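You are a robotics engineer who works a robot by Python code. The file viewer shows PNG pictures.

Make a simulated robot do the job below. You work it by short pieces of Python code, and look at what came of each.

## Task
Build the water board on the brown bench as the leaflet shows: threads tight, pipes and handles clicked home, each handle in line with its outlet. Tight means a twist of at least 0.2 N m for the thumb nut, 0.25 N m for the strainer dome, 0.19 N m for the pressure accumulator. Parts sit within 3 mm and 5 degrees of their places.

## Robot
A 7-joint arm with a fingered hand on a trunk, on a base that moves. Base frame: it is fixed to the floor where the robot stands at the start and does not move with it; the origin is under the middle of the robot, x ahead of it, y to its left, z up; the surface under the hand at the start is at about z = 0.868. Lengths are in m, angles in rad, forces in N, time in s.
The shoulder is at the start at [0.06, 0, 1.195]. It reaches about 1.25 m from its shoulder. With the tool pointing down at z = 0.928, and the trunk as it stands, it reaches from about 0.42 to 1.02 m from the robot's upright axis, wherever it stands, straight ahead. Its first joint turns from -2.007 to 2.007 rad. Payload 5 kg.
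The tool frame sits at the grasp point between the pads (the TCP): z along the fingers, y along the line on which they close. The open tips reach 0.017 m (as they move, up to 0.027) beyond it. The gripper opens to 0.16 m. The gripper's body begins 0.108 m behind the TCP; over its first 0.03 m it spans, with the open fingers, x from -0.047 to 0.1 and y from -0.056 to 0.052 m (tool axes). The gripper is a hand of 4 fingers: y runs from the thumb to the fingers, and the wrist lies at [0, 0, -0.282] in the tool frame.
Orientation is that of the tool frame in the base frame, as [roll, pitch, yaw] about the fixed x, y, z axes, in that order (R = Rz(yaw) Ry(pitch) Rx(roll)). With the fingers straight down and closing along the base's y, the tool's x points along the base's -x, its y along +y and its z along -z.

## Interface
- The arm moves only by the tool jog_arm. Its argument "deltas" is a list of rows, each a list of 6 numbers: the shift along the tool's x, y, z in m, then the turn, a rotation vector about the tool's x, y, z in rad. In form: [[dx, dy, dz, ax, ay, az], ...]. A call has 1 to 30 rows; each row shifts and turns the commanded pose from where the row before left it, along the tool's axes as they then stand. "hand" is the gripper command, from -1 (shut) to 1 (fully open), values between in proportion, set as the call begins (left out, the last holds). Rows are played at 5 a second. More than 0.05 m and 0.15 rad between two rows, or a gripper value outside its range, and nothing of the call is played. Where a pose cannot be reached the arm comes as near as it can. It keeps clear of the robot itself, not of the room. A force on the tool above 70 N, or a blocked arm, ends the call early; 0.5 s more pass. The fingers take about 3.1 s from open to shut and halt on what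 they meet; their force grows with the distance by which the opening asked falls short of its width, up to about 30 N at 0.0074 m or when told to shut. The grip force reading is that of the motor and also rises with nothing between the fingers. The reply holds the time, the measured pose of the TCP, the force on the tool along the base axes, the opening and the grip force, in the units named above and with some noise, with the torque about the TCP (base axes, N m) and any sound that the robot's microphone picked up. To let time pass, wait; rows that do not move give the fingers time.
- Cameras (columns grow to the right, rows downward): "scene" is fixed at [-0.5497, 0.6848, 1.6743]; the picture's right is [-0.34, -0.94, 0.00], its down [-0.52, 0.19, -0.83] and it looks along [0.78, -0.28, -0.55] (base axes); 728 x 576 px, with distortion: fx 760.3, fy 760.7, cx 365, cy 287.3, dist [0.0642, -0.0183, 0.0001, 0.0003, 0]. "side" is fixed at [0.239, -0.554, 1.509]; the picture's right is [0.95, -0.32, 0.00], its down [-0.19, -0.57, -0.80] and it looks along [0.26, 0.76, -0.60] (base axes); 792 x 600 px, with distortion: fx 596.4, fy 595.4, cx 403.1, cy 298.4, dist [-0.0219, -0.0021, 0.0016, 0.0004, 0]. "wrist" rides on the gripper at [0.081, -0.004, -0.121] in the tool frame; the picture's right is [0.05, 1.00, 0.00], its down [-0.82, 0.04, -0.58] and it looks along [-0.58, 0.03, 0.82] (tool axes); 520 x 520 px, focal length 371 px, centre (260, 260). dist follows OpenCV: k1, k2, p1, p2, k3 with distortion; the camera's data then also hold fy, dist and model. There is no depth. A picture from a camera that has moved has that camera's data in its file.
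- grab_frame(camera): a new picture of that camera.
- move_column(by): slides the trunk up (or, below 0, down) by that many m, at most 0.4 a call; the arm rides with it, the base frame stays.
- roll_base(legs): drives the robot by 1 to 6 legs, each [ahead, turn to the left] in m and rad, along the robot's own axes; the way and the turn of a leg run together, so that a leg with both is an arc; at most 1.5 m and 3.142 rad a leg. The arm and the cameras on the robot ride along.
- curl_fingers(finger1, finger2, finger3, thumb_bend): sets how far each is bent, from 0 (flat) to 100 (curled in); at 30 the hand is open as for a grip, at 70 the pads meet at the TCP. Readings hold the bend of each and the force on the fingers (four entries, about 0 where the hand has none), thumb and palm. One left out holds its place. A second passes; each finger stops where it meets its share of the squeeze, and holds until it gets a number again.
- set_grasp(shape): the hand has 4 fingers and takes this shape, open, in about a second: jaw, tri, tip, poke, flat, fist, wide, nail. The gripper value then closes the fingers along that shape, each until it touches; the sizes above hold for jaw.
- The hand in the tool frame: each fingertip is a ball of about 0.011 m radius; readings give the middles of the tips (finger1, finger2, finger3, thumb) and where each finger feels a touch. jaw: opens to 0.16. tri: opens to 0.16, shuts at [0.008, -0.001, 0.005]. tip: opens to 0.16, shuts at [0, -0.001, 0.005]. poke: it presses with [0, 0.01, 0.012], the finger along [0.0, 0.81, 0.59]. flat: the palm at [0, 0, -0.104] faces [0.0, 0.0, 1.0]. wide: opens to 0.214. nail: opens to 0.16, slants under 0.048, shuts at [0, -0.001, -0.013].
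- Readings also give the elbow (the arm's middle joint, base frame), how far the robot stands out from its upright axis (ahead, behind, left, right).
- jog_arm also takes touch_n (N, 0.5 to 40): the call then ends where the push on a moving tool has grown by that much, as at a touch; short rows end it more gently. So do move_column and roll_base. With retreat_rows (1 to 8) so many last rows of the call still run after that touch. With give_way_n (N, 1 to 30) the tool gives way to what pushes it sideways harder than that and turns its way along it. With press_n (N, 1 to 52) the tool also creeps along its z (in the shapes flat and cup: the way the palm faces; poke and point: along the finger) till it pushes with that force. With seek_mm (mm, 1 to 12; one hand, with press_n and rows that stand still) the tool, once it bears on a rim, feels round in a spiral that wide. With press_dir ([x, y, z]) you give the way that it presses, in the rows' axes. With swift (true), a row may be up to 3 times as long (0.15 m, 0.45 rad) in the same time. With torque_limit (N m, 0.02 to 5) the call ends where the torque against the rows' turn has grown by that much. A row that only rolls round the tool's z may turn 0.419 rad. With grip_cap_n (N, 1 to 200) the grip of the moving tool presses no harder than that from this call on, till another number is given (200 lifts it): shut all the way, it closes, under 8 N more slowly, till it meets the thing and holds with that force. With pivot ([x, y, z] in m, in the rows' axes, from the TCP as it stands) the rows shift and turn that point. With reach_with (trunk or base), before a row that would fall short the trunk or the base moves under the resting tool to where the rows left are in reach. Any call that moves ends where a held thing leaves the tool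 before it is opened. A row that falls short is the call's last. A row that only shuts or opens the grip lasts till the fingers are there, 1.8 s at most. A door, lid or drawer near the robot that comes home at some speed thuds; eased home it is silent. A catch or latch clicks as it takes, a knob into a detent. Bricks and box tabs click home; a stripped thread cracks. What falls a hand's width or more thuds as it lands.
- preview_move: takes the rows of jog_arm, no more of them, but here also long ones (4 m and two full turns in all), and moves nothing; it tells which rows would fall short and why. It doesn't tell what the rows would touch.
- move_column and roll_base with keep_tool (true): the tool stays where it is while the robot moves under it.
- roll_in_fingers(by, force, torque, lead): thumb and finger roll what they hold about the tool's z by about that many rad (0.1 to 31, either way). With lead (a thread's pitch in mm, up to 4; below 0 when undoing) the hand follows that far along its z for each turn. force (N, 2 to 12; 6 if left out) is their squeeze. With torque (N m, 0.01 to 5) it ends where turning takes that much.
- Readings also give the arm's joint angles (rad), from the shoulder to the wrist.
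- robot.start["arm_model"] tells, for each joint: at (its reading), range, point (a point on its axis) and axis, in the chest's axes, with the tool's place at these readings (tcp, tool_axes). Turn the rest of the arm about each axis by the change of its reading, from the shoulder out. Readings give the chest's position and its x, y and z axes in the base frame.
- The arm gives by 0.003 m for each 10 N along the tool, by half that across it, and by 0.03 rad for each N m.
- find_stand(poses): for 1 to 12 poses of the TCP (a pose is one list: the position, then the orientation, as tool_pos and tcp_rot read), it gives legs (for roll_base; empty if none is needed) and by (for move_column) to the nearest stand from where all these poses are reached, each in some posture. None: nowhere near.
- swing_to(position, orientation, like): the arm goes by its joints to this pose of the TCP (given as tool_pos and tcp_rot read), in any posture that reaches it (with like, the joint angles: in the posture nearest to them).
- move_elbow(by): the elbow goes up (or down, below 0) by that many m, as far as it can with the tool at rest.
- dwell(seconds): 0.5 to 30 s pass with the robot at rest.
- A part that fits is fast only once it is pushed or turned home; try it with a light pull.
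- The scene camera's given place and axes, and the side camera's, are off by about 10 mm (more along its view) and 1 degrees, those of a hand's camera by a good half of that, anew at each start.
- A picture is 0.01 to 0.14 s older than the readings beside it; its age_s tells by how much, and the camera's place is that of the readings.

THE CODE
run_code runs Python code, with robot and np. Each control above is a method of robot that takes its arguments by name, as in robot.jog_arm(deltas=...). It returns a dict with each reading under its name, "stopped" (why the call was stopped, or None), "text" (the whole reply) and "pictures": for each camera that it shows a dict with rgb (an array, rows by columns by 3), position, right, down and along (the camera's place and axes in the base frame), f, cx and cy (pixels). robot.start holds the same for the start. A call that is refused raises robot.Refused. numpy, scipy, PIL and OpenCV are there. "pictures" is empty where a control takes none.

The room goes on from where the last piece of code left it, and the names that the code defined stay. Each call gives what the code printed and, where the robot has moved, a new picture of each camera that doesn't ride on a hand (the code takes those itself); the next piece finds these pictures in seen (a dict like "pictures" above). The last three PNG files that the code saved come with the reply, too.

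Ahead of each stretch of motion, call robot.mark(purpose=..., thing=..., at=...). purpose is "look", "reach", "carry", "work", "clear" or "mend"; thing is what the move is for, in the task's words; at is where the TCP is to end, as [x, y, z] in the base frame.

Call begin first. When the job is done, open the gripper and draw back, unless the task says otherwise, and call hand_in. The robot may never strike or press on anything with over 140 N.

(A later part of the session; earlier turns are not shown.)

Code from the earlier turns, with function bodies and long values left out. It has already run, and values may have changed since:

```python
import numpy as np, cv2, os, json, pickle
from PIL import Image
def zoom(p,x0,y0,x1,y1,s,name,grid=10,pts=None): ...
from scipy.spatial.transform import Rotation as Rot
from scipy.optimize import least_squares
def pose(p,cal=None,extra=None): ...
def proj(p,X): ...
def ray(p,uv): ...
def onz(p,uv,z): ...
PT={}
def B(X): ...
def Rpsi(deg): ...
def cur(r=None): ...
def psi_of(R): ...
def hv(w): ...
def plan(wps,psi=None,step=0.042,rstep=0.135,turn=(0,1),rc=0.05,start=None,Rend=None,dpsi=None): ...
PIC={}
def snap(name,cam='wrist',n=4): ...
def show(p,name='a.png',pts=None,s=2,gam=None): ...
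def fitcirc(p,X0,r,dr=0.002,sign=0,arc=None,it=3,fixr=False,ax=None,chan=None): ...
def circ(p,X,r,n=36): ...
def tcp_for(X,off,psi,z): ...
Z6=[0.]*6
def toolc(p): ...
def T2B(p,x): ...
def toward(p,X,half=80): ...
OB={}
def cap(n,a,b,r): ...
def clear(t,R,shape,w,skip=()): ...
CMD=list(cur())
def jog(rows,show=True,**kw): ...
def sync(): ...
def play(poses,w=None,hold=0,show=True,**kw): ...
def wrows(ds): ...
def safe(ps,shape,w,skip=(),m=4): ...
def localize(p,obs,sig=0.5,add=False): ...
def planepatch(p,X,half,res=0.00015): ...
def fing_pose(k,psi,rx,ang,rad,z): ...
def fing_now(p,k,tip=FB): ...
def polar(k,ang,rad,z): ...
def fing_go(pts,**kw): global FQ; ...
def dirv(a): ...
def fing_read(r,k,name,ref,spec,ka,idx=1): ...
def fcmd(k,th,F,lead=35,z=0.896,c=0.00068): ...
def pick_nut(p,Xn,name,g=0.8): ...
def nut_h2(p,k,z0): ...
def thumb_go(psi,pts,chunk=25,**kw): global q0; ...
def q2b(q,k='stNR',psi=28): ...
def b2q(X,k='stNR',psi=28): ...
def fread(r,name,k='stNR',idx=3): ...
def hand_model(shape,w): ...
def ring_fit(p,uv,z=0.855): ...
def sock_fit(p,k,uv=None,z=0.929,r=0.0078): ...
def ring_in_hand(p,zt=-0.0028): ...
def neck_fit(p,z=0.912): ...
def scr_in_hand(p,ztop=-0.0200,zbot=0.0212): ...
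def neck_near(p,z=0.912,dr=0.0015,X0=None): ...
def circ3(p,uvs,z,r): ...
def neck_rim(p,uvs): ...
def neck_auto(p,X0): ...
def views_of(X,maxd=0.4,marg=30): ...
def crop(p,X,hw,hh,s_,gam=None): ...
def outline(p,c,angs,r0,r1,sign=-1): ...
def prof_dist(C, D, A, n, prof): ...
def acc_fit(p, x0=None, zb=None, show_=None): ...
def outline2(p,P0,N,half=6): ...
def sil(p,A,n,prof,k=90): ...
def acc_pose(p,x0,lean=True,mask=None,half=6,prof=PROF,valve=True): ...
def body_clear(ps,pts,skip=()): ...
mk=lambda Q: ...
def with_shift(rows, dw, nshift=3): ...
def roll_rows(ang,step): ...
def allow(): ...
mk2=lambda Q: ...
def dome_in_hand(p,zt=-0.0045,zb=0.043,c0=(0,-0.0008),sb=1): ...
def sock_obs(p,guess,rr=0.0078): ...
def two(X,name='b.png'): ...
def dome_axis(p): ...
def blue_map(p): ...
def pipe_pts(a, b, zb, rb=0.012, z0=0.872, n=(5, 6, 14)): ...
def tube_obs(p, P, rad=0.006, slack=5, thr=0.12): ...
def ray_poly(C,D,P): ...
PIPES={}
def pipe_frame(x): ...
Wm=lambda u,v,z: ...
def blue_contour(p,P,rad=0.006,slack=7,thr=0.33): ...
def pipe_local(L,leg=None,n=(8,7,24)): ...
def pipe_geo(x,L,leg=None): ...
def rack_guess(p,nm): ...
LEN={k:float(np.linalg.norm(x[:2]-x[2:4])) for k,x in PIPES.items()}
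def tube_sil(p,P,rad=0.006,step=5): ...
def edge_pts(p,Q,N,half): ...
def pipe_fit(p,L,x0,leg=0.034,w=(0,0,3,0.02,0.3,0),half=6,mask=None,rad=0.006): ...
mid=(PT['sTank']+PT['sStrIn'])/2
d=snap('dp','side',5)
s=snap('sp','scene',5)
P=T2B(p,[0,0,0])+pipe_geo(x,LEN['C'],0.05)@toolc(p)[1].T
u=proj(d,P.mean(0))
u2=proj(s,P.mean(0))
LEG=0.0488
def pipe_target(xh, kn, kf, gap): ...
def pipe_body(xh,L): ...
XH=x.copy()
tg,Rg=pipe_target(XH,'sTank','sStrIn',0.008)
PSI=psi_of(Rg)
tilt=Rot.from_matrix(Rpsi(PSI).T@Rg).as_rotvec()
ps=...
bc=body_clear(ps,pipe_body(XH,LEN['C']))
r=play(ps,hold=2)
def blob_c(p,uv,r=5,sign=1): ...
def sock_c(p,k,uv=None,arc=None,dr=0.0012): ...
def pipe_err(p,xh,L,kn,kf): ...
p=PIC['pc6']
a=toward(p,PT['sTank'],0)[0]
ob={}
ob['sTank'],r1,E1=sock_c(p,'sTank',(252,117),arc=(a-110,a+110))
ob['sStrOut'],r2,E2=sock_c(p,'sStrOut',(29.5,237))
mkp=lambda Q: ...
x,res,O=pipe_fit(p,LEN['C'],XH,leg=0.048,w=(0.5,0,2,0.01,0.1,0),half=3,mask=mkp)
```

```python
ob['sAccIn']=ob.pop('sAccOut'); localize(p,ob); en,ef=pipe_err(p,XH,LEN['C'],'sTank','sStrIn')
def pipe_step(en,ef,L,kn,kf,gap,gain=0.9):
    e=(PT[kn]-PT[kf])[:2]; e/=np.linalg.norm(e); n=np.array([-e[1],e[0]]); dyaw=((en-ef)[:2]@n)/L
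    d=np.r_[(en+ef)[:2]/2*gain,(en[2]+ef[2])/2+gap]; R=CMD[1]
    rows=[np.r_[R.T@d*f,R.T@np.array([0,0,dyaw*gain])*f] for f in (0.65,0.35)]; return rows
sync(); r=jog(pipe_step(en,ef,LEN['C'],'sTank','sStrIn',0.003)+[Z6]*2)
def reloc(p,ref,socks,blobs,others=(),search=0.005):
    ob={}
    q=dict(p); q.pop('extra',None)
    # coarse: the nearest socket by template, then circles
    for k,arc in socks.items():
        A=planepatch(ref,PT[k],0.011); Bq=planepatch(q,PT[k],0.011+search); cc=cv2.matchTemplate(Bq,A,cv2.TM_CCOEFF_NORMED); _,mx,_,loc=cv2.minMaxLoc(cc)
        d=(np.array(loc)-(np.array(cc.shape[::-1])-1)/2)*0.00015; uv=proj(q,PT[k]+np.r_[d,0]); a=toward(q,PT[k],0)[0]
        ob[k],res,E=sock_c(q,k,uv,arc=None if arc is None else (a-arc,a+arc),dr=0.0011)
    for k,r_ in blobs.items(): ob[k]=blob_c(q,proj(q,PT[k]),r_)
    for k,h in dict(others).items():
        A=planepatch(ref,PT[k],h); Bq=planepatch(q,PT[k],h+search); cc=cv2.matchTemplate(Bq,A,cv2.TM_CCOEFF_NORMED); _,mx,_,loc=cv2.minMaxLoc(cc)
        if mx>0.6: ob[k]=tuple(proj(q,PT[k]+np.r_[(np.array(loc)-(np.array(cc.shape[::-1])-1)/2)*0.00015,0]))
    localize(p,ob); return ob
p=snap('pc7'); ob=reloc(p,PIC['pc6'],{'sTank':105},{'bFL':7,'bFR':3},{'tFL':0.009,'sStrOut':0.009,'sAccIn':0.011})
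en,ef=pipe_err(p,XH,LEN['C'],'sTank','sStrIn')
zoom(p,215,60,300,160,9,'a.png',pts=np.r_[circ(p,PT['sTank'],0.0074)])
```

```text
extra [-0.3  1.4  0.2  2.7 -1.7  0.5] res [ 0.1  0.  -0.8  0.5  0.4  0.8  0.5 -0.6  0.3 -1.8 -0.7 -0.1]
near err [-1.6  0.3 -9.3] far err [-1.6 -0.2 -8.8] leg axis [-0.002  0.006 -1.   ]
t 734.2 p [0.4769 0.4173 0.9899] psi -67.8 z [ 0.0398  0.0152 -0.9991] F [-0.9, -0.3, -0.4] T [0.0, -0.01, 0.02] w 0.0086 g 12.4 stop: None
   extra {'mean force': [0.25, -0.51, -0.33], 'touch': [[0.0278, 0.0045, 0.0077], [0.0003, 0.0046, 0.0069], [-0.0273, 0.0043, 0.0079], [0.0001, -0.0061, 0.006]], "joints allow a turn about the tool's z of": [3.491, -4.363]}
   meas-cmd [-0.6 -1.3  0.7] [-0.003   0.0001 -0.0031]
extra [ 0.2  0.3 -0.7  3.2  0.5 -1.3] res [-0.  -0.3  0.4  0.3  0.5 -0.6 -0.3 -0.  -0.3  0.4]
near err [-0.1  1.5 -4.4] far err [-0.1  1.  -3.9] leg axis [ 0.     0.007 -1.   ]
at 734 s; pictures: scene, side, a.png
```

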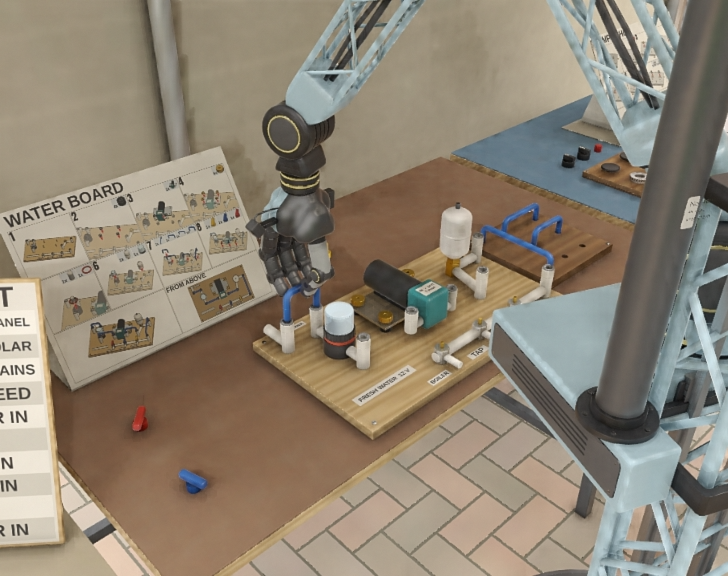

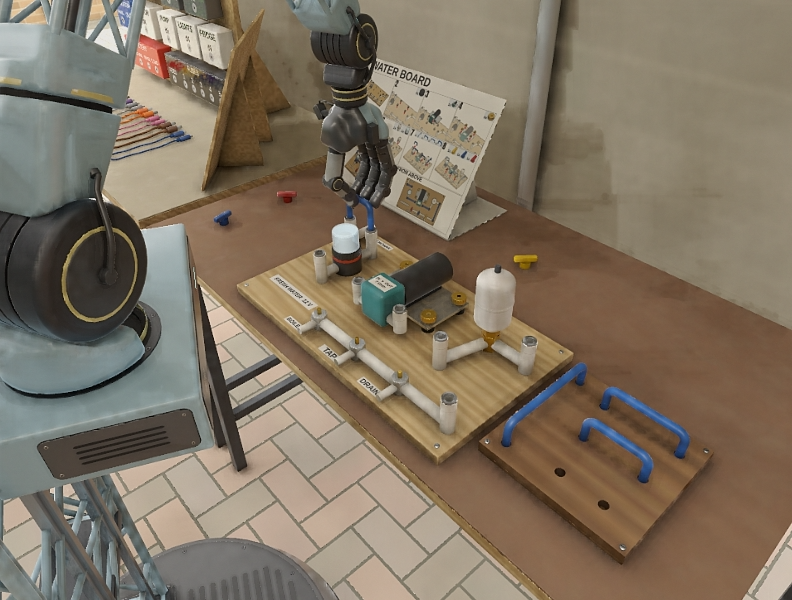

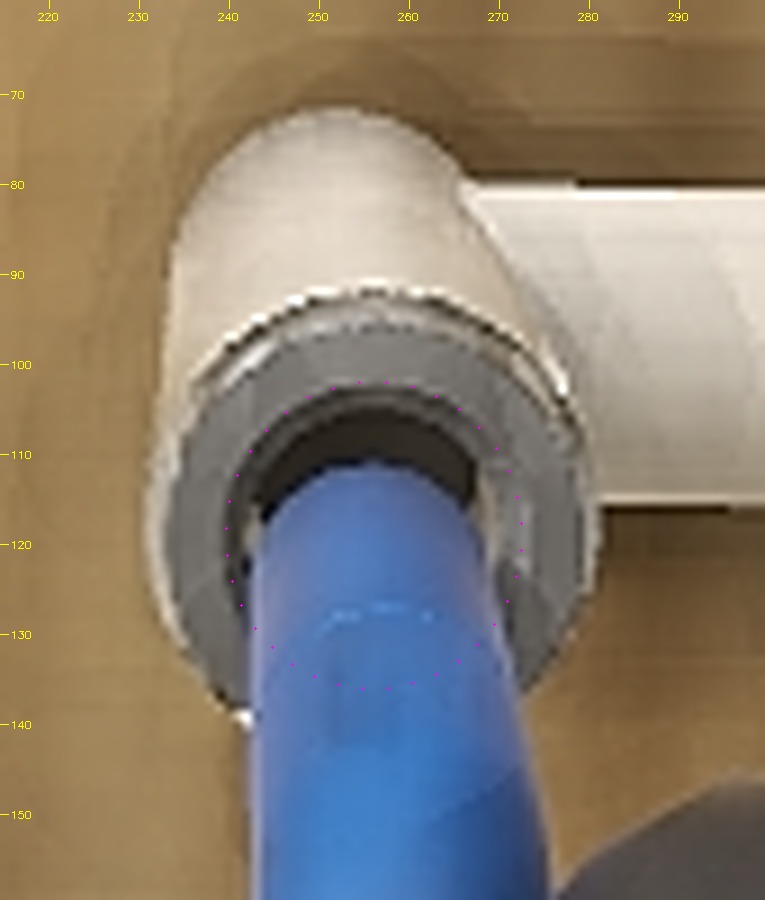

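```python
z0=cur()[0][2]; gap0=-(en[2]+ef[2])/2
r=jog(wrows([(-0.0001,0.0012,-0.0005),(0,0,-0.001),(0,0,-0.0015)]+[(0,0,-0.003)]*8),touch_n=4)
print('depth',round(z0-cur()[0][2]-gap0,4),r['fingertips'],r.get('touch'),r['finger forces'])
p=snap('pc8'); zoom(p,200,60,320,330,4,'a.png')
two(mid+[0,0,0.01])
```

```text
t 736.1 p [0.4773 0.4191 0.9799] psi -68.2 z [ 0.0405  0.0108 -0.9991] F [-0.3, -0.3, -0.8] T [0.01, 0.05, 0.03] w 0.0078 g 12.2 stop: stopped in row 7: the force on the tool changed by as much as was asked; the commanded pose now lies on the row's line, as far along as the tool got
   extra {'touch': [[0.0284, 0.0041, 0.0082], [0.0, 0.0052, 0.0075], [-0.0275, 0.0055, 0.0085], [-0.0004, -0.0077, 0.0062]], "joints allow a turn about the tool's z of": [3.491, -4.363], 'stopped in row 7': "the force on the tool changed by as much as was asked; the commanded pose now lies on the row's line, as far along as the tool got"}
   meas-cmd [ 0.1 -0.4 17.5] [-0.0012 -0.0042  0.0045]
depth 0.0058 [[0.0298, 0.0122, 0.0056], [-0.0004, 0.0135, 0.0058], [-0.03, 0.0124, 0.006], [-0.0003, -0.0159, 0.004]] [[0.0284, 0.0041, 0.0082], [0.0, 0.0052, 0.0075], [-0.0275, 0.0055, 0.0085], [-0.0004, -0.0077, 0.0062]] [2.3, 3.3, 2.6, 0.0, 9.0, 0.0]
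at 736 s; pictures: scene, side, a.png, b.png
```

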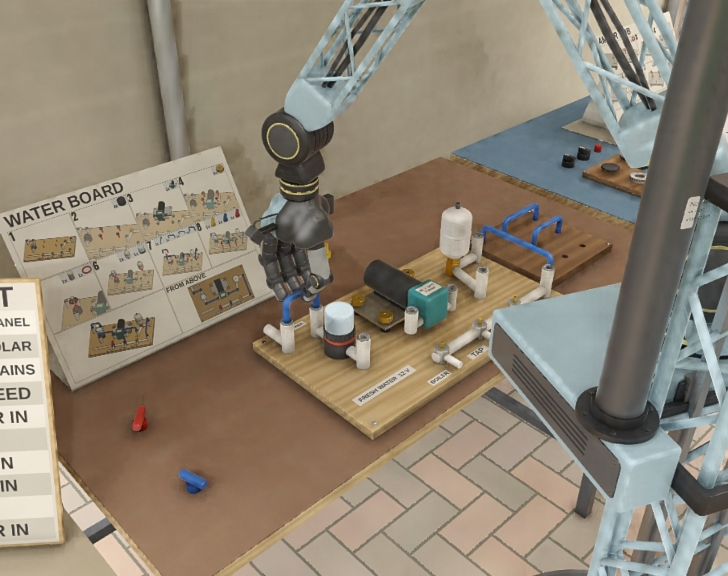

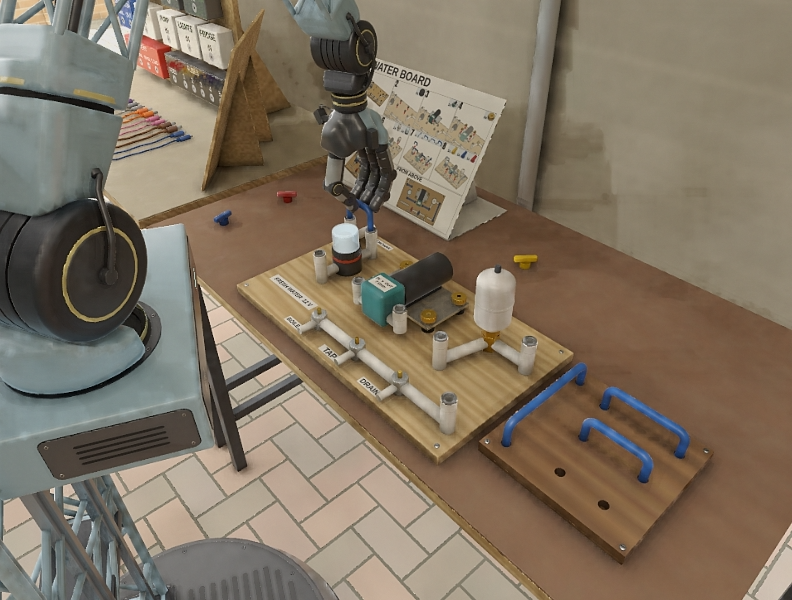

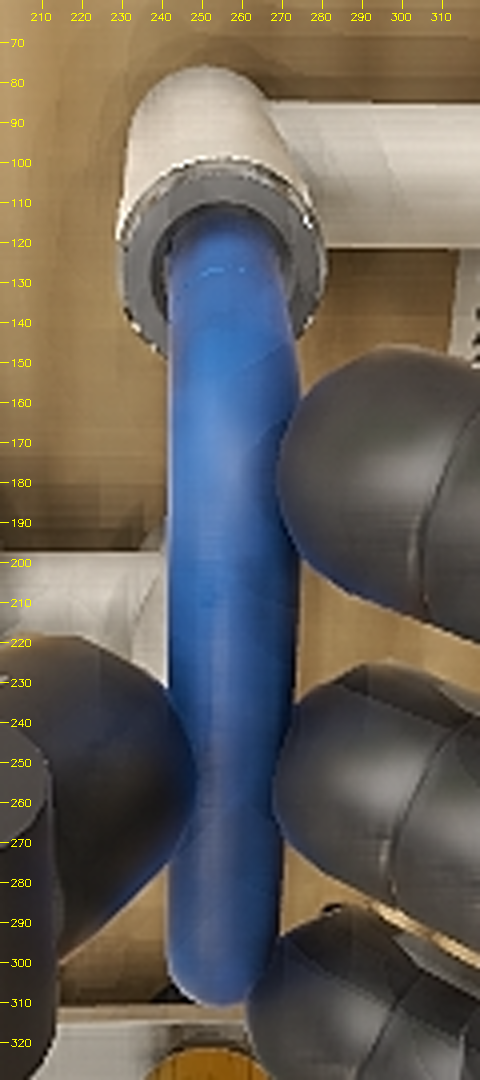

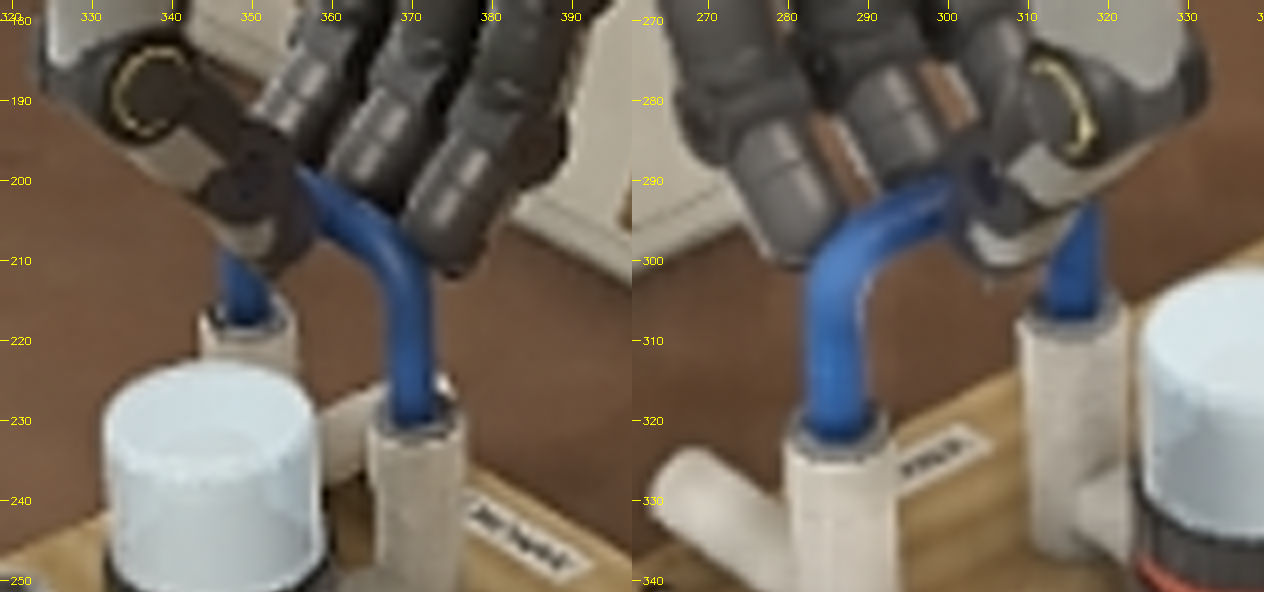

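```python
def heard(r): return [l for l in r['text'].split('\n') if not any(l.startswith(k) for k in ('time','tool_pos','tcp_rot','wrist_force','mean force','ft_torque','gripper_width','grip_force','shape','bend','finger','touch','joint','elbow','trunk','robot x','stands','chest'))]
robot.mark(purpose='work',thing='short pipe (tank to strainer)',at=[float(mid[0]),float(mid[1]),0.967])
r=jog([Z6]*2,hand=-1,grip_cap_n=26); print(r['finger forces'])
r=jog(wrows([(0,0,-0.003)]*8),touch_n=25)
print('depth',round(z0-cur()[0][2]-gap0,4),heard(r),r['fingertips'],r.get('touch'),r['finger forces'])
p=snap('pc9'); zoom(p,200,60,320,330,4,'a.png')
two(mid+[0,0,0.01])
```

```text
t 736.7 p [0.4773 0.4193 0.98  ] psi -68.2 z [ 0.0397  0.0126 -0.9991] F [0.2, -0.6, -2.0] T [-0.01, 0.02, 0.02] w 0.0071 g 26.5 stop: None
   extra {'mean force': [0.09, -0.58, -1.5], 'touch': [[0.0278, 0.0051, 0.0078], [-0.0001, 0.0051, 0.0073], [-0.0272, 0.0052, 0.008], [-0.0003, -0.0065, 0.0073]], "joints allow a turn about the tool's z of": [3.491, -4.363]}
   meas-cmd [0.  0.2 0.1] [-0.      0.002   0.0001]
[6.1, 7.2, 6.4, 0.0, 19.7, 0.0]
t 738.9 p [0.4772 0.42   0.9711] psi -68.1 z [ 0.044   0.0101 -0.999 ] F [-0.1, -1.6, 4.4] T [-0.03, -0.04, 0.05] w 0.0088 g 25.8 stop: stopped in row 8: the force on the tool changed by as much as was asked; the commanded pose now lies on the row's line, as far along as the tool got
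   extra {'touch': [[0.0281, 0.0042, 0.0083], [-0.0002, 0.0053, 0.0076], [-0.0283, 0.0047, 0.0064], [0.0001, -0.0059, 0.0064]], "joints allow a turn about the tool's z of": [3.491, -4.363], 'heard': 'snap', 'stopped in row 8': "the force on the tool changed by as much as was asked; the commanded pose now lies on the row's line, as far along as the tool got"}
   meas-cmd [-0.1  0.9 15.2] [-0.003  -0.0025 -0.0011]
depth 0.0146 ['heard: snap', "stopped in row 8: the force on the tool changed by as much as was asked; the commanded pose now lies on the row's line, as far along as the tool got"] [[0.0298, 0.0122, 0.0056], [-0.0004, 0.0135, 0.0058], [-0.0304, 0.012, 0.0051], [0.0003, -0.0142, 0.0028]] [[0.0281, 0.0042, 0.0083], [-0.0002, 0.0053, 0.0076], [-0.0283, 0.0047, 0.0064], [0.0001, -0.0059, 0.0064]] [7.3, 8.3, 8.3, 0.1, 24.0, 0.1]
at 739 s; pictures: scene, side, a.png, b.png
```

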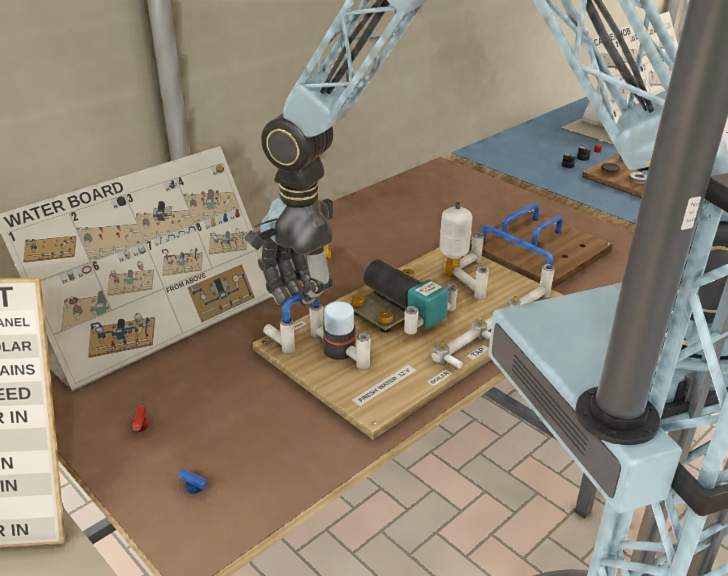

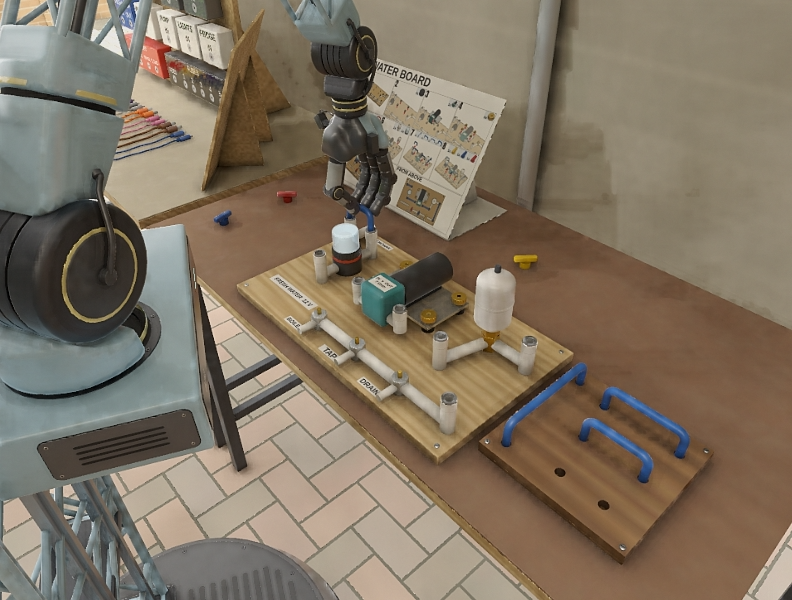

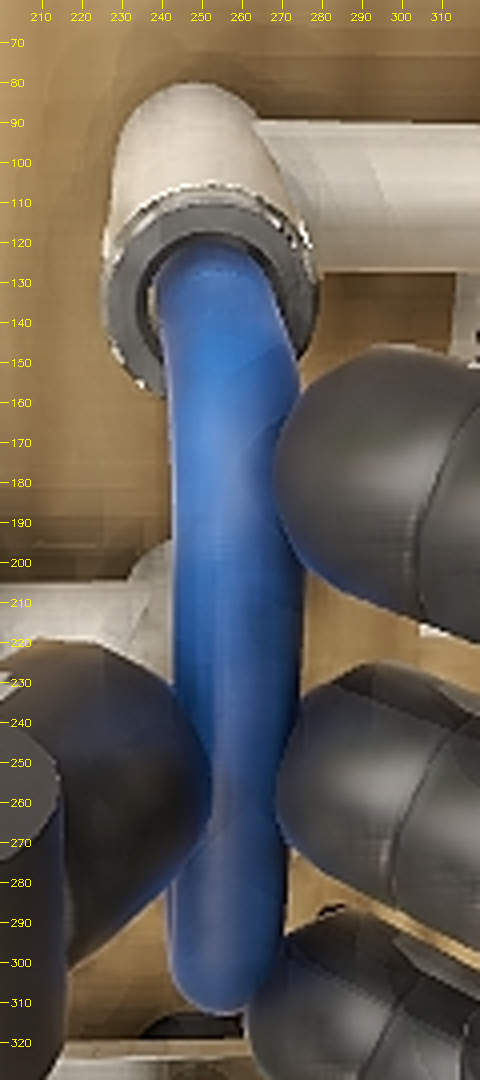

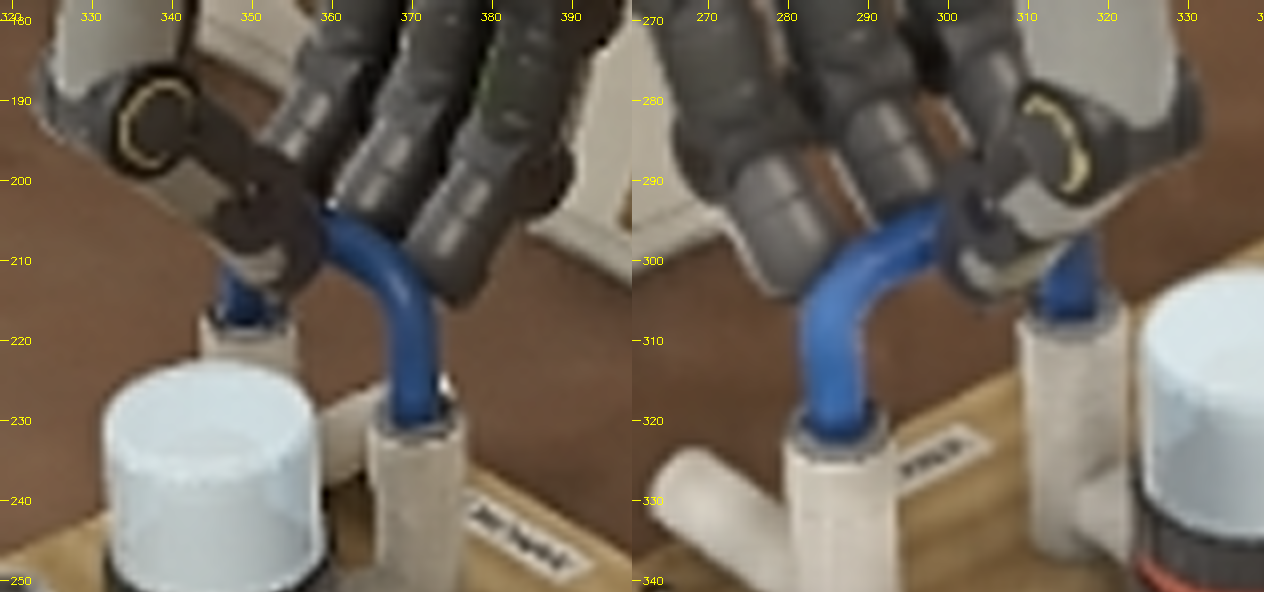

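```python
za=cur()[0][2]
r=jog(wrows([(0,0,-0.003)]*6),hand=-1,grip_cap_n=30,touch_n=28)
print('further',round(za-cur()[0][2],4),'depth',round(z0-cur()[0][2]-gap0,4),heard(r),r['fingertips'],r.get('touch'),r['finger forces'])
p=snap('pc10'); zoom(p,200,60,320,330,4,'a.png')
two(mid+[0,0,0.01])
```

```text
t 740.5 p [0.4771 0.4201 0.971 ] psi -68.2 z [ 0.0516  0.0152 -0.9986] F [0.7, -1.5, 5.4] T [-0.05, -0.05, 0.01] w 0.0087 g 29.7 stop: stopped in row 5: the force on the tool changed by as much as was asked; the commanded pose now lies on the row's line, as far along as the tool got
   extra {'touch': [[0.0278, 0.0054, 0.0076], [-0.0002, 0.006, 0.0066], [-0.0281, 0.0063, 0.0067], [-0.0009, -0.0055, 0.0061]], "joints allow a turn about the tool's z of": [3.491, -4.363], 'stopped in row 5': "the force on the tool changed by as much as was asked; the commanded pose now lies on the row's line, as far along as the tool got"}
   meas-cmd [-0.1  0.1 17.9] [-0.009   0.0019  0.0011]
further 0.0001 depth 0.0147 ["stopped in row 5: the force on the tool changed by as much as was asked; the commanded pose now lies on the row's line, as far along as the tool got"] [[0.0298, 0.0122, 0.0056], [-0.0004, 0.0135, 0.0058], [-0.0295, 0.0127, 0.0042], [-0.0001, -0.0143, 0.003]] [[0.0278, 0.0054, 0.0076], [-0.0002, 0.006, 0.0066], [-0.0281, 0.0063, 0.0067], [-0.0009, -0.0055, 0.0061]] [8.8, 10.1, 9.7, 0.0, 27.4, 0.0]
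at 740 s; pictures: scene, side, a.png, b.png
```

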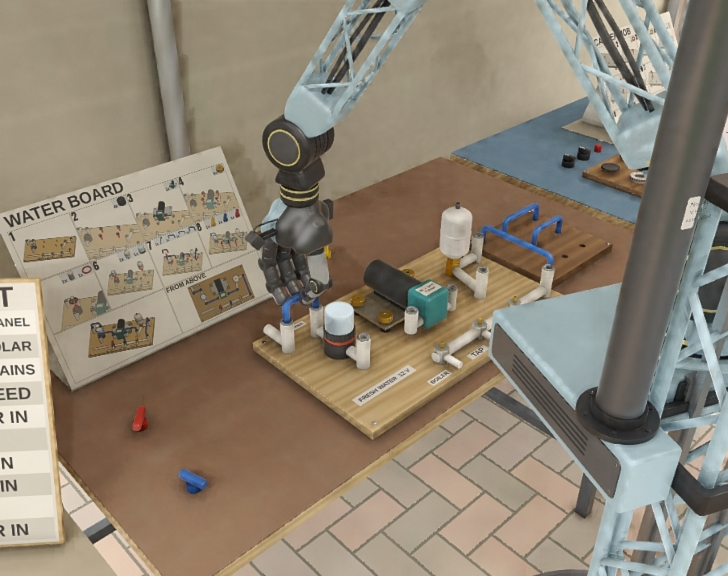

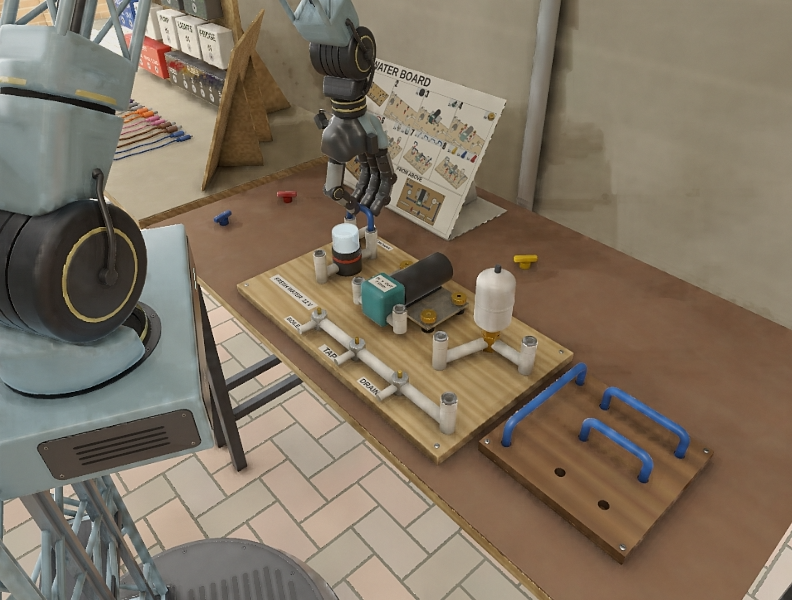

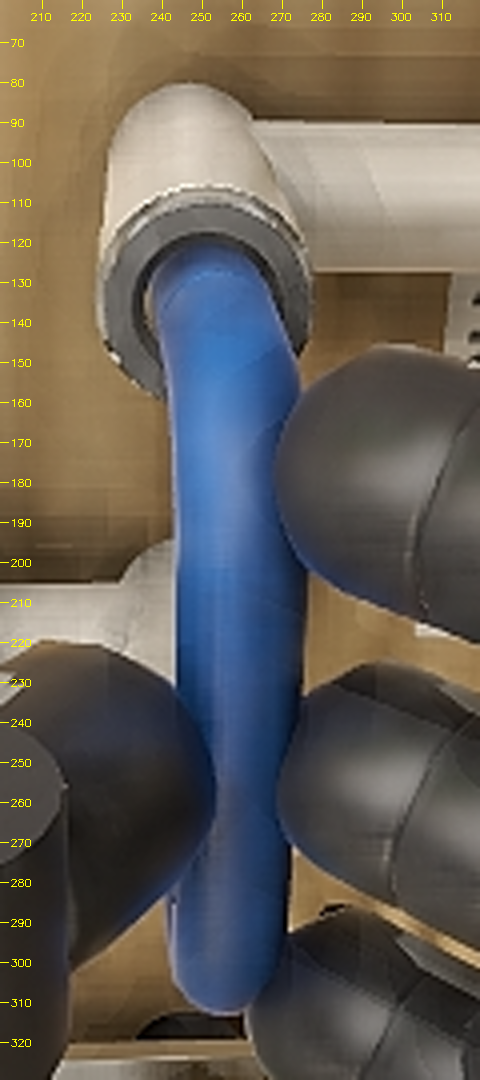

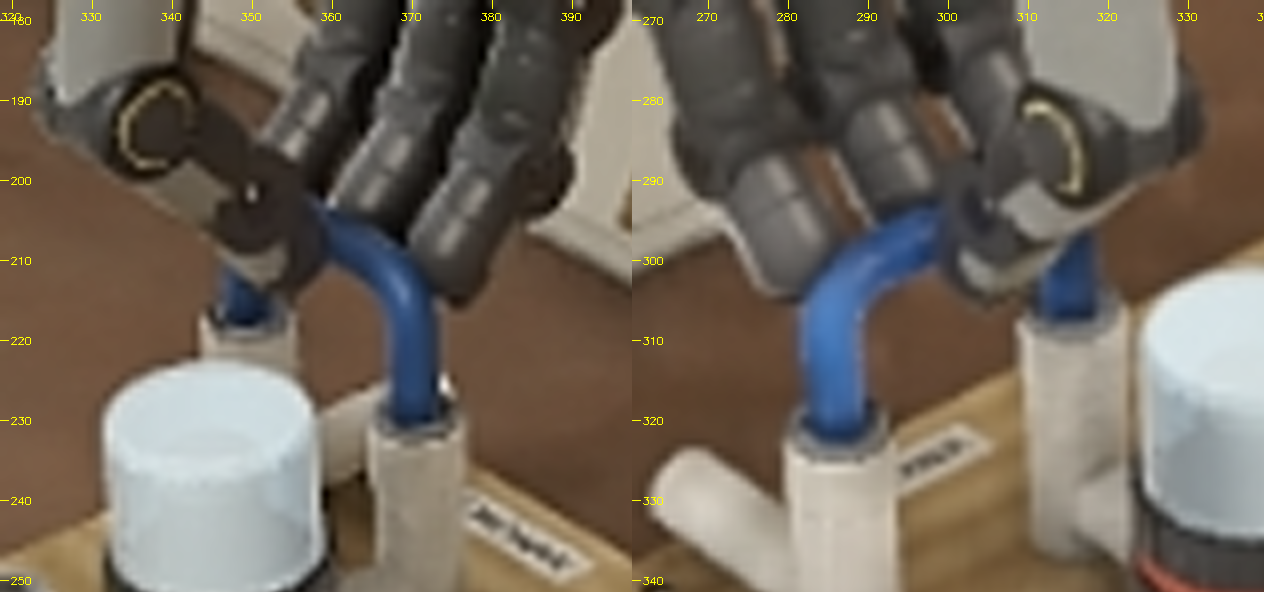

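```python
za=cur()[0][2]
r=jog(wrows([(0,0,0.0018)]*3)+[Z6]*3)
print('rose',round(cur()[0][2]-za,4),r.get('mean force'),heard(r),r['fingertips'])
p=snap('pc11'); ob=reloc(p,PIC['pc7'],{'sTank':100},{'bFL':7},{'tFL':0.009,'sAccIn':0.011})
x,res,O=pipe_fit(p,LEN['C'],[0.001,-0.0005,0.0075,0.08,0.005,-0.016],leg=0.031,w=(0.3,0,1,0.005,0.1,0),half=4,mask=lambda Q:mkp(Q)&(Q[:,1]>133)); print(np.round(x*1000,1),res)
pipe_err(p,x,LEN['C'],'sTank','sStrIn'); print('bar centre',np.round(T2B(p,x[:3])-np.r_[mid[:2],0],4))
zoom(p,200,60,320,330,4,'a.png',pts=O)
```

```text
t 741.8 p [0.4779 0.4206 0.9711] psi -68.3 z [ 0.0408  0.0098 -0.9991] F [0.7, -0.9, -8.7] T [-0.03, -0.11, 0.0] w 0.0086 g 30.0 stop: None
   extra {'mean force': [0.64, -0.05, -7.93], 'touch': [[0.0282, 0.0046, 0.0081], [0.0005, 0.0057, 0.0077], [-0.0275, 0.0046, 0.0077], [-0.0005, -0.0062, 0.006]], "joints allow a turn about the tool's z of": [3.491, -4.363]}
   meas-cmd [ 0.8  0.5 -5.3] [ 0.012 -0.001  0.001]
rose 0.0001 [0.64, -0.05, -7.93] [] [[0.0298, 0.0122, 0.0056], [-0.0004, 0.0135, 0.0058], [-0.0298, 0.0131, 0.006], [0.0003, -0.0154, 0.003]]
extra [-1.1  1.2  0.3 -0.5 -0.9  0.8] res [-0.2  0.2  0.3  0.1 -0.2 -0.1]
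[  1.1  -0.8   7.9  57.1   1.3 -32.2] 0.11955599510400823
near err [-0.7  0.2 14.5] far err [-1.4 -0.6 14. ] leg axis [-0.009 -0.013 -1.   ]
bar centre [0.0015 0.0008 0.9636]
at 742 s; pictures: scene, side, a.png
```

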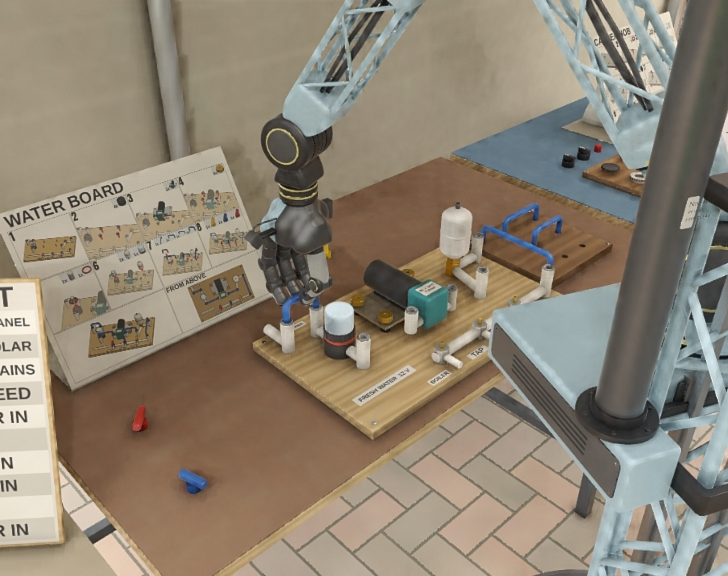

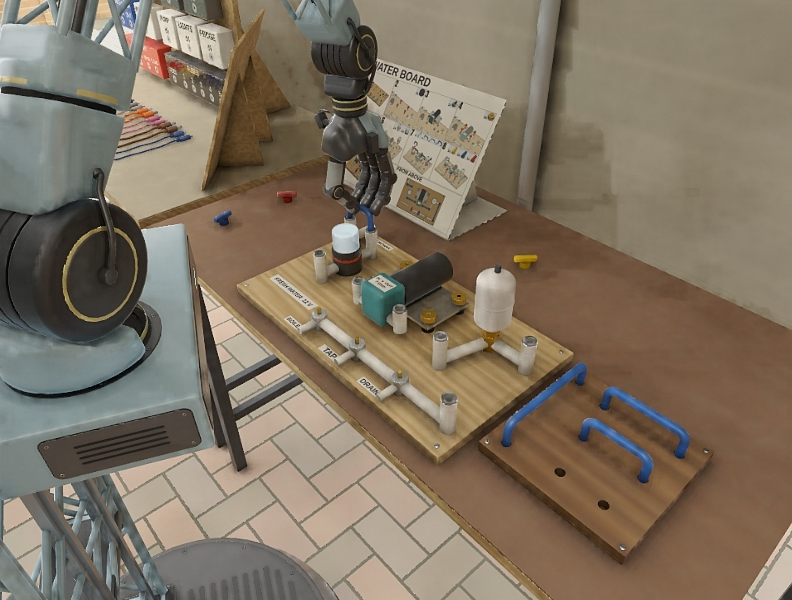

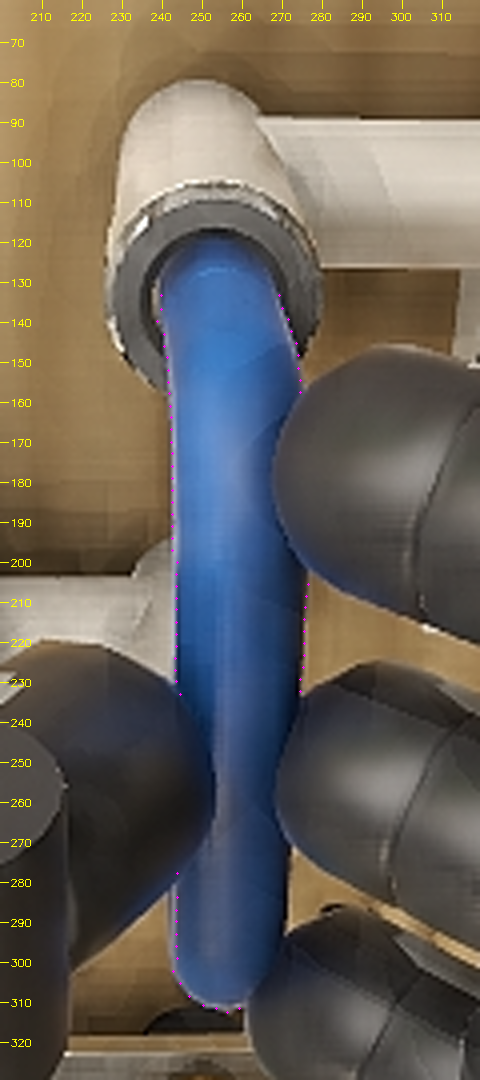

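```python
def add_pipe(nm,kn,kf):
    a=B(PT[kn]);b_=B(PT[kf]); cap('pipe'+nm,np.r_[a[:2],963.5],np.r_[b_[:2],963.5],6); OB['leg1'+nm]=('cyl',a[:2],6,960); OB['leg2'+nm]=('cyl',b_[:2],6,960)
add_pipe('C','sTank','sStrIn')
def release_and_go(nm,wps,thing,prev,dpsi=None):
    global PSI,p
    robot.mark(purpose='clear',thing=prev,at=[float(x) for x in cur()[0]+[0,0,0.03]])
    sync()
    r=jog(wrows([(0,0,-0.002),(0,0,0),(0,0,0.002),(0,0,0.010),(0,0,0.016)]),hand=hv(0.028))
    sync()
    c,ang=pipe_frame(PIPES[nm]); PSI=ang; tg=tcp_for(c,(0,-0.001),PSI,0.940)
    print('at grip',clear(np.r_[tg[:2],0.915],Rpsi(PSI),'jaw',0.028,('pipe'+nm,'leg1'+nm,'leg2'+nm)))
    robot.mark(purpose='reach',thing=thing,at=[float(tg[0]),float(tg[1]),0.915])
    ps=plan(wps+[tg+[0,0,0.035],tg],PSI,start=tuple(CMD),step=0.046,rc=0.05,dpsi=dpsi)
    safe(ps,'jaw',0.028)
    r=play(ps,hold=2)
    p=snap('p%s1'%nm); g=rack_guess(p,nm); x,res,O=pipe_fit(p,LEN[nm],g,leg=0.037,w=(0,0,1.0,1,1,0)); print(np.round(g*1000,1),np.round(x*1000,1),res,len(O))
    show(p,'a.png',pts=O); return x
x=release_and_go('A',[Wm(-120,110,1.0),Wm(165,168,0.995)],'115 mm pipe (strainer to pump)','short pipe (tank to strainer)')
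```

```text
t 743.3 p [0.4761 0.4191 1.0002] psi -68.1 z [ 0.0403  0.0086 -0.9992] F [0.0, -0.6, 1.0] T [-0.01, 0.02, 0.0] w 0.0272 g 0.2 stop: None
   extra {"joints allow a turn about the tool's z of": [3.491, -4.363]}
   meas-cmd [-1.8 -1.5  3.1] [ 0.001  -0.0009 -0.002 ]
at grip (20.7, 'pipeB')
clearance (13.7, 'acc')
t 747.0 p [ 0.7158 -0.1517  0.9384] psi -66.8 z [-0.0001  0.0043 -1.    ] F [-0.8, 0.2, 0.3] T [0.01, -0.01, 0.0] w 0.0277 g 0.0 stop: None
   extra {'mean force': [0.39, -0.37, -0.04], "joints allow a turn about the tool's z of": [4.538, -3.142]}
   meas-cmd [-0.  -0.6 -1.6] [-0.0016  0.004   0.0007]
   err mm [-0.  -0.6 -1.6] rows 16
[-0.4 -0.9 30.6  2.2 -0.6  1.5] [-0.6 -1.8 31.9  1.8 -0.7  2. ] 0.15325564703229205 187
at 747 s; pictures: scene, side, a.png
```

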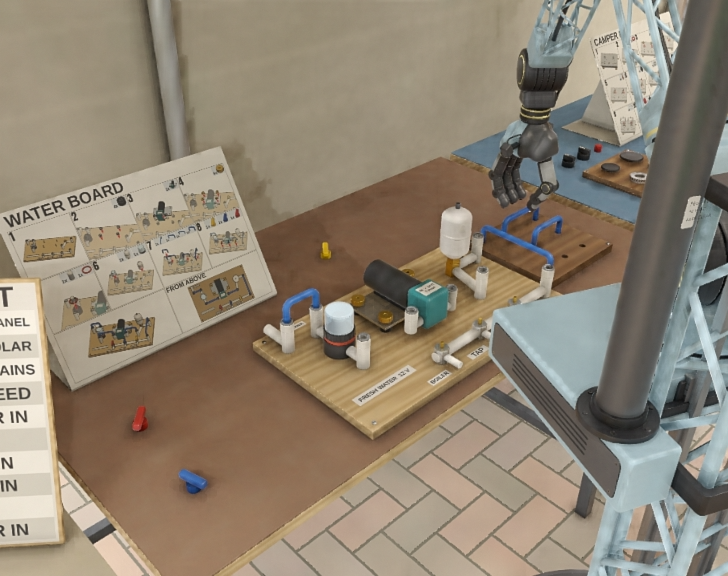

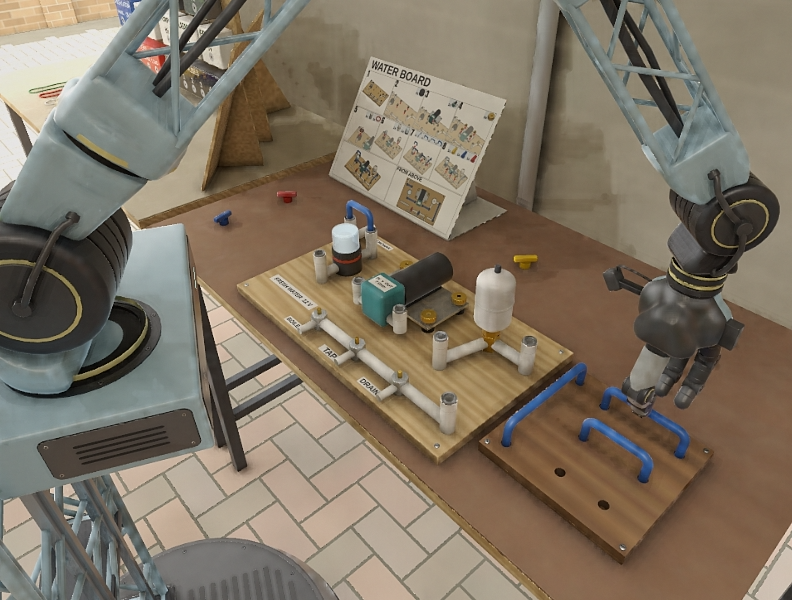

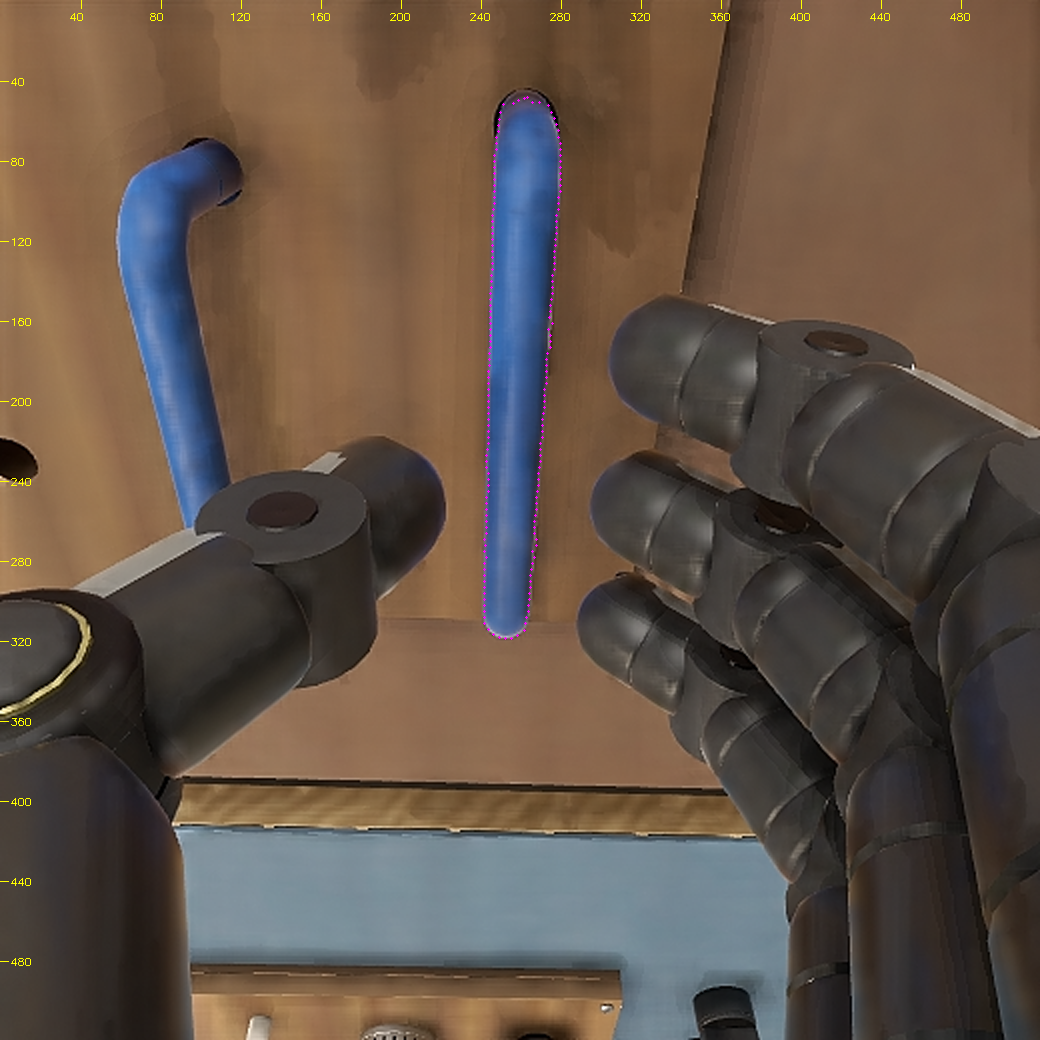

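```python
def free_pipe_fit(kn,kf,pics):
    x=np.r_[PT[kn][:2],PT[kf][:2],0.9635,0.9635]; 
    def geo(x):
        P=pipe_pts(x[:2],x[2:4],0,0.0128,z0=-0.028); f=((P[:,:2]-x[:2])@(x[2:4]-x[:2]))/np.sum((x[2:4]-x[:2])**2); P[:,2]+=x[4]*(1-f)+x[5]*f; return P
    for it in range(2):
        O=[(q,tube_obs(q,geo(x),slack=3)) for q in pics]; RD=[(pose(q)[0],np.array([ray(q,uv)[1] for uv in o])) for q,o in O if len(o)]
        s=least_squares(lambda x:np.concatenate([(ray_poly(C,D,geo(x))-0.0058)*1000 for C,D in RD]+[(x[:4]-np.r_[PT[kn][:2],PT[kf][:2]])*500]),x,x_scale=0.001,loss='cauchy',f_scale=0.6); x=s.x
    print(kn,kf,'xy off',np.round((x[:4]-np.r_[PT[kn][:2],PT[kf][:2]])*1000,1),'bar z',np.round(x[4:],4),[len(o) for q,o in O]); return x
free_pipe_fit('sTank','sStrIn',[snap('d','side',5),snap('s','scene',5)])
def take_pipe(nm,x,thing,kn,kf,cap_=20):
    global p,XH
    d=np.array([x[0]*0.8,(x[1]+0.001)*0.8,x[2]-0.0072]); yaw=x[5]*0.8
    r=jog([np.r_[d*0.55,0,0,yaw*0.6],np.r_[d*0.35,0,0,yaw*0.4],np.r_[d*0.1,0,0,0],Z6])
    p=snap('p%s2'%nm); x,res,O=pipe_fit(p,LEN[nm],[0,-0.001,0.0072,0,0,0],leg=0.037,w=(0,0,0.7,1,1,0)); print('straddle',np.round(x*1000,1),res)
    assert abs(x[1]+0.001)<0.0022 and abs(x[2]-0.0072)<0.003
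    r=jog([Z6]*5,hand=-1,grip_cap_n=cap_); print(r['fingertips'],r.get('touch'),r['finger forces'])
    assert 0.004<r['gripper_width']<0.013
    for k in ('pipe','leg1','leg2'): OB.pop(k+nm,None)
    m=(PT[kn]+PT[kf])/2; robot.mark(purpose='carry',thing=thing,at=[float(m[0]),float(m[1]),0.971]); sync()
    r=jog(wrows([(0,0,0.004),(0,0,0.008),(0,0,0.012),(0,0,0.022),(0,0,0.018)])+[Z6])
    p=snap('p%s3'%nm); x,res,O=pipe_fit(p,LEN[nm],[x[0],-0.001,x[2],0,0,0],leg=0.048,w=(0,0,2,0.01,0.1,0)); print('held',np.round(x*1000,1),res,r.get('touch'))
    XH=x; zoom(p,160,0,380,400,3,'a.png',pts=O)
    d=snap('dp','side',5); s=snap('sp','scene',5); P=T2B(p,[0,0,0])+pipe_geo(x,LEN[nm])@toolc(p)[1].T
    u=proj(d,P.mean(0)); u2=proj(s,P.mean(0))
    A_=zoom(d,u[0]-69,u[1]-69,u[0]+69,u[1]+69,5,None,pts=proj(d,P)); B_=zoom(s,u2[0]-49,u2[1]-49,u2[0]+49,u2[1]+49,7,None,pts=proj(s,P)); h=min(len(A_),len(B_))
    Image.fromarray(np.hstack([A_[:h],B_[:h]])).save('b.png')
take_pipe('A',x,'115 mm pipe (strainer to pump)','sStrOut','pL')
```

```text
sTank sStrIn xy off [-0.1  0.4 -0.2  0.8] bar z [0.9654 0.9642] [48, 64]
t 747.8 p [ 0.7163 -0.1515  0.9129] psi -66.8 z [ 0.0007  0.0025 -1.    ] F [-0.5, 0.2, -0.8] T [0.0, -0.03, 0.02] w 0.0277 g 0.0 stop: None
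   extra {"joints allow a turn about the tool's z of": [4.538, -3.142]}
   meas-cmd [ 0.9  0.4 -2. ] [-0.0012  0.001  -0.0011]
straddle [ 0.5 -1.3  7.2 -0.4 -0.3  1.2] 0.11187479144128976
t 750.2 p [ 0.7163 -0.1512  0.9131] psi -66.8 z [ 0.0007  0.0025 -1.    ] F [0.2, 0.1, 0.5] T [0.0, -0.03, 0.02] w 0.0071 g 20.4 stop: None
   extra {'mean force': [-0.02, -0.12, 0.14], 'touch': [[0.0304, 0.0038, 0.0067], [-0.0001, 0.0041, 0.0065], [-0.0296, 0.0038, 0.0072], [0.0002, -0.0078, 0.0058]], "joints allow a turn about the tool's z of": [4.538, -3.142]}
   meas-cmd [ 0.7  0.6 -1.3] [-0.0009  0.0008 -0.0008]
[[0.0303, 0.0122, 0.006], [-0.0005, 0.0124, 0.0064], [-0.0298, 0.0126, 0.0053], [0.0002, -0.0169, 0.0037]] [[0.0304, 0.0038, 0.0067], [-0.0001, 0.0041, 0.0065], [-0.0296, 0.0038, 0.0072], [0.0002, -0.0078, 0.0058]] [5.7, 7.0, 5.6, 0.0, 18.2, 0.0]
t 751.6 p [ 0.7138 -0.1517  0.9795] psi -66.8 z [ 0.0025  0.0033 -1.    ] F [0.0, -0.6, 0.0] T [0.01, 0.03, -0.02] w 0.0071 g 20.0 stop: None
   extra {'touch': [[0.0301, 0.0045, 0.0073], [0.0002, 0.0042, 0.007], [-0.03, 0.0044, 0.0069], [0.0007, -0.0082, 0.0058]], "joints allow a turn about the tool's z of": [4.538, -3.142]}
   meas-cmd [-2.5 -0.5  2.4] [-0.002  0.    -0.   ]
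held [  1.   -2.7   7.5 -22.6  -6.   -8. ] 0.13701341913153683 [[0.0301, 0.0045, 0.0073], [0.0002, 0.0042, 0.007], [-0.03, 0.0044, 0.0069], [0.0007, -0.0082, 0.0058]]
at 752 s; pictures: scene, side, a.png, b.png
```

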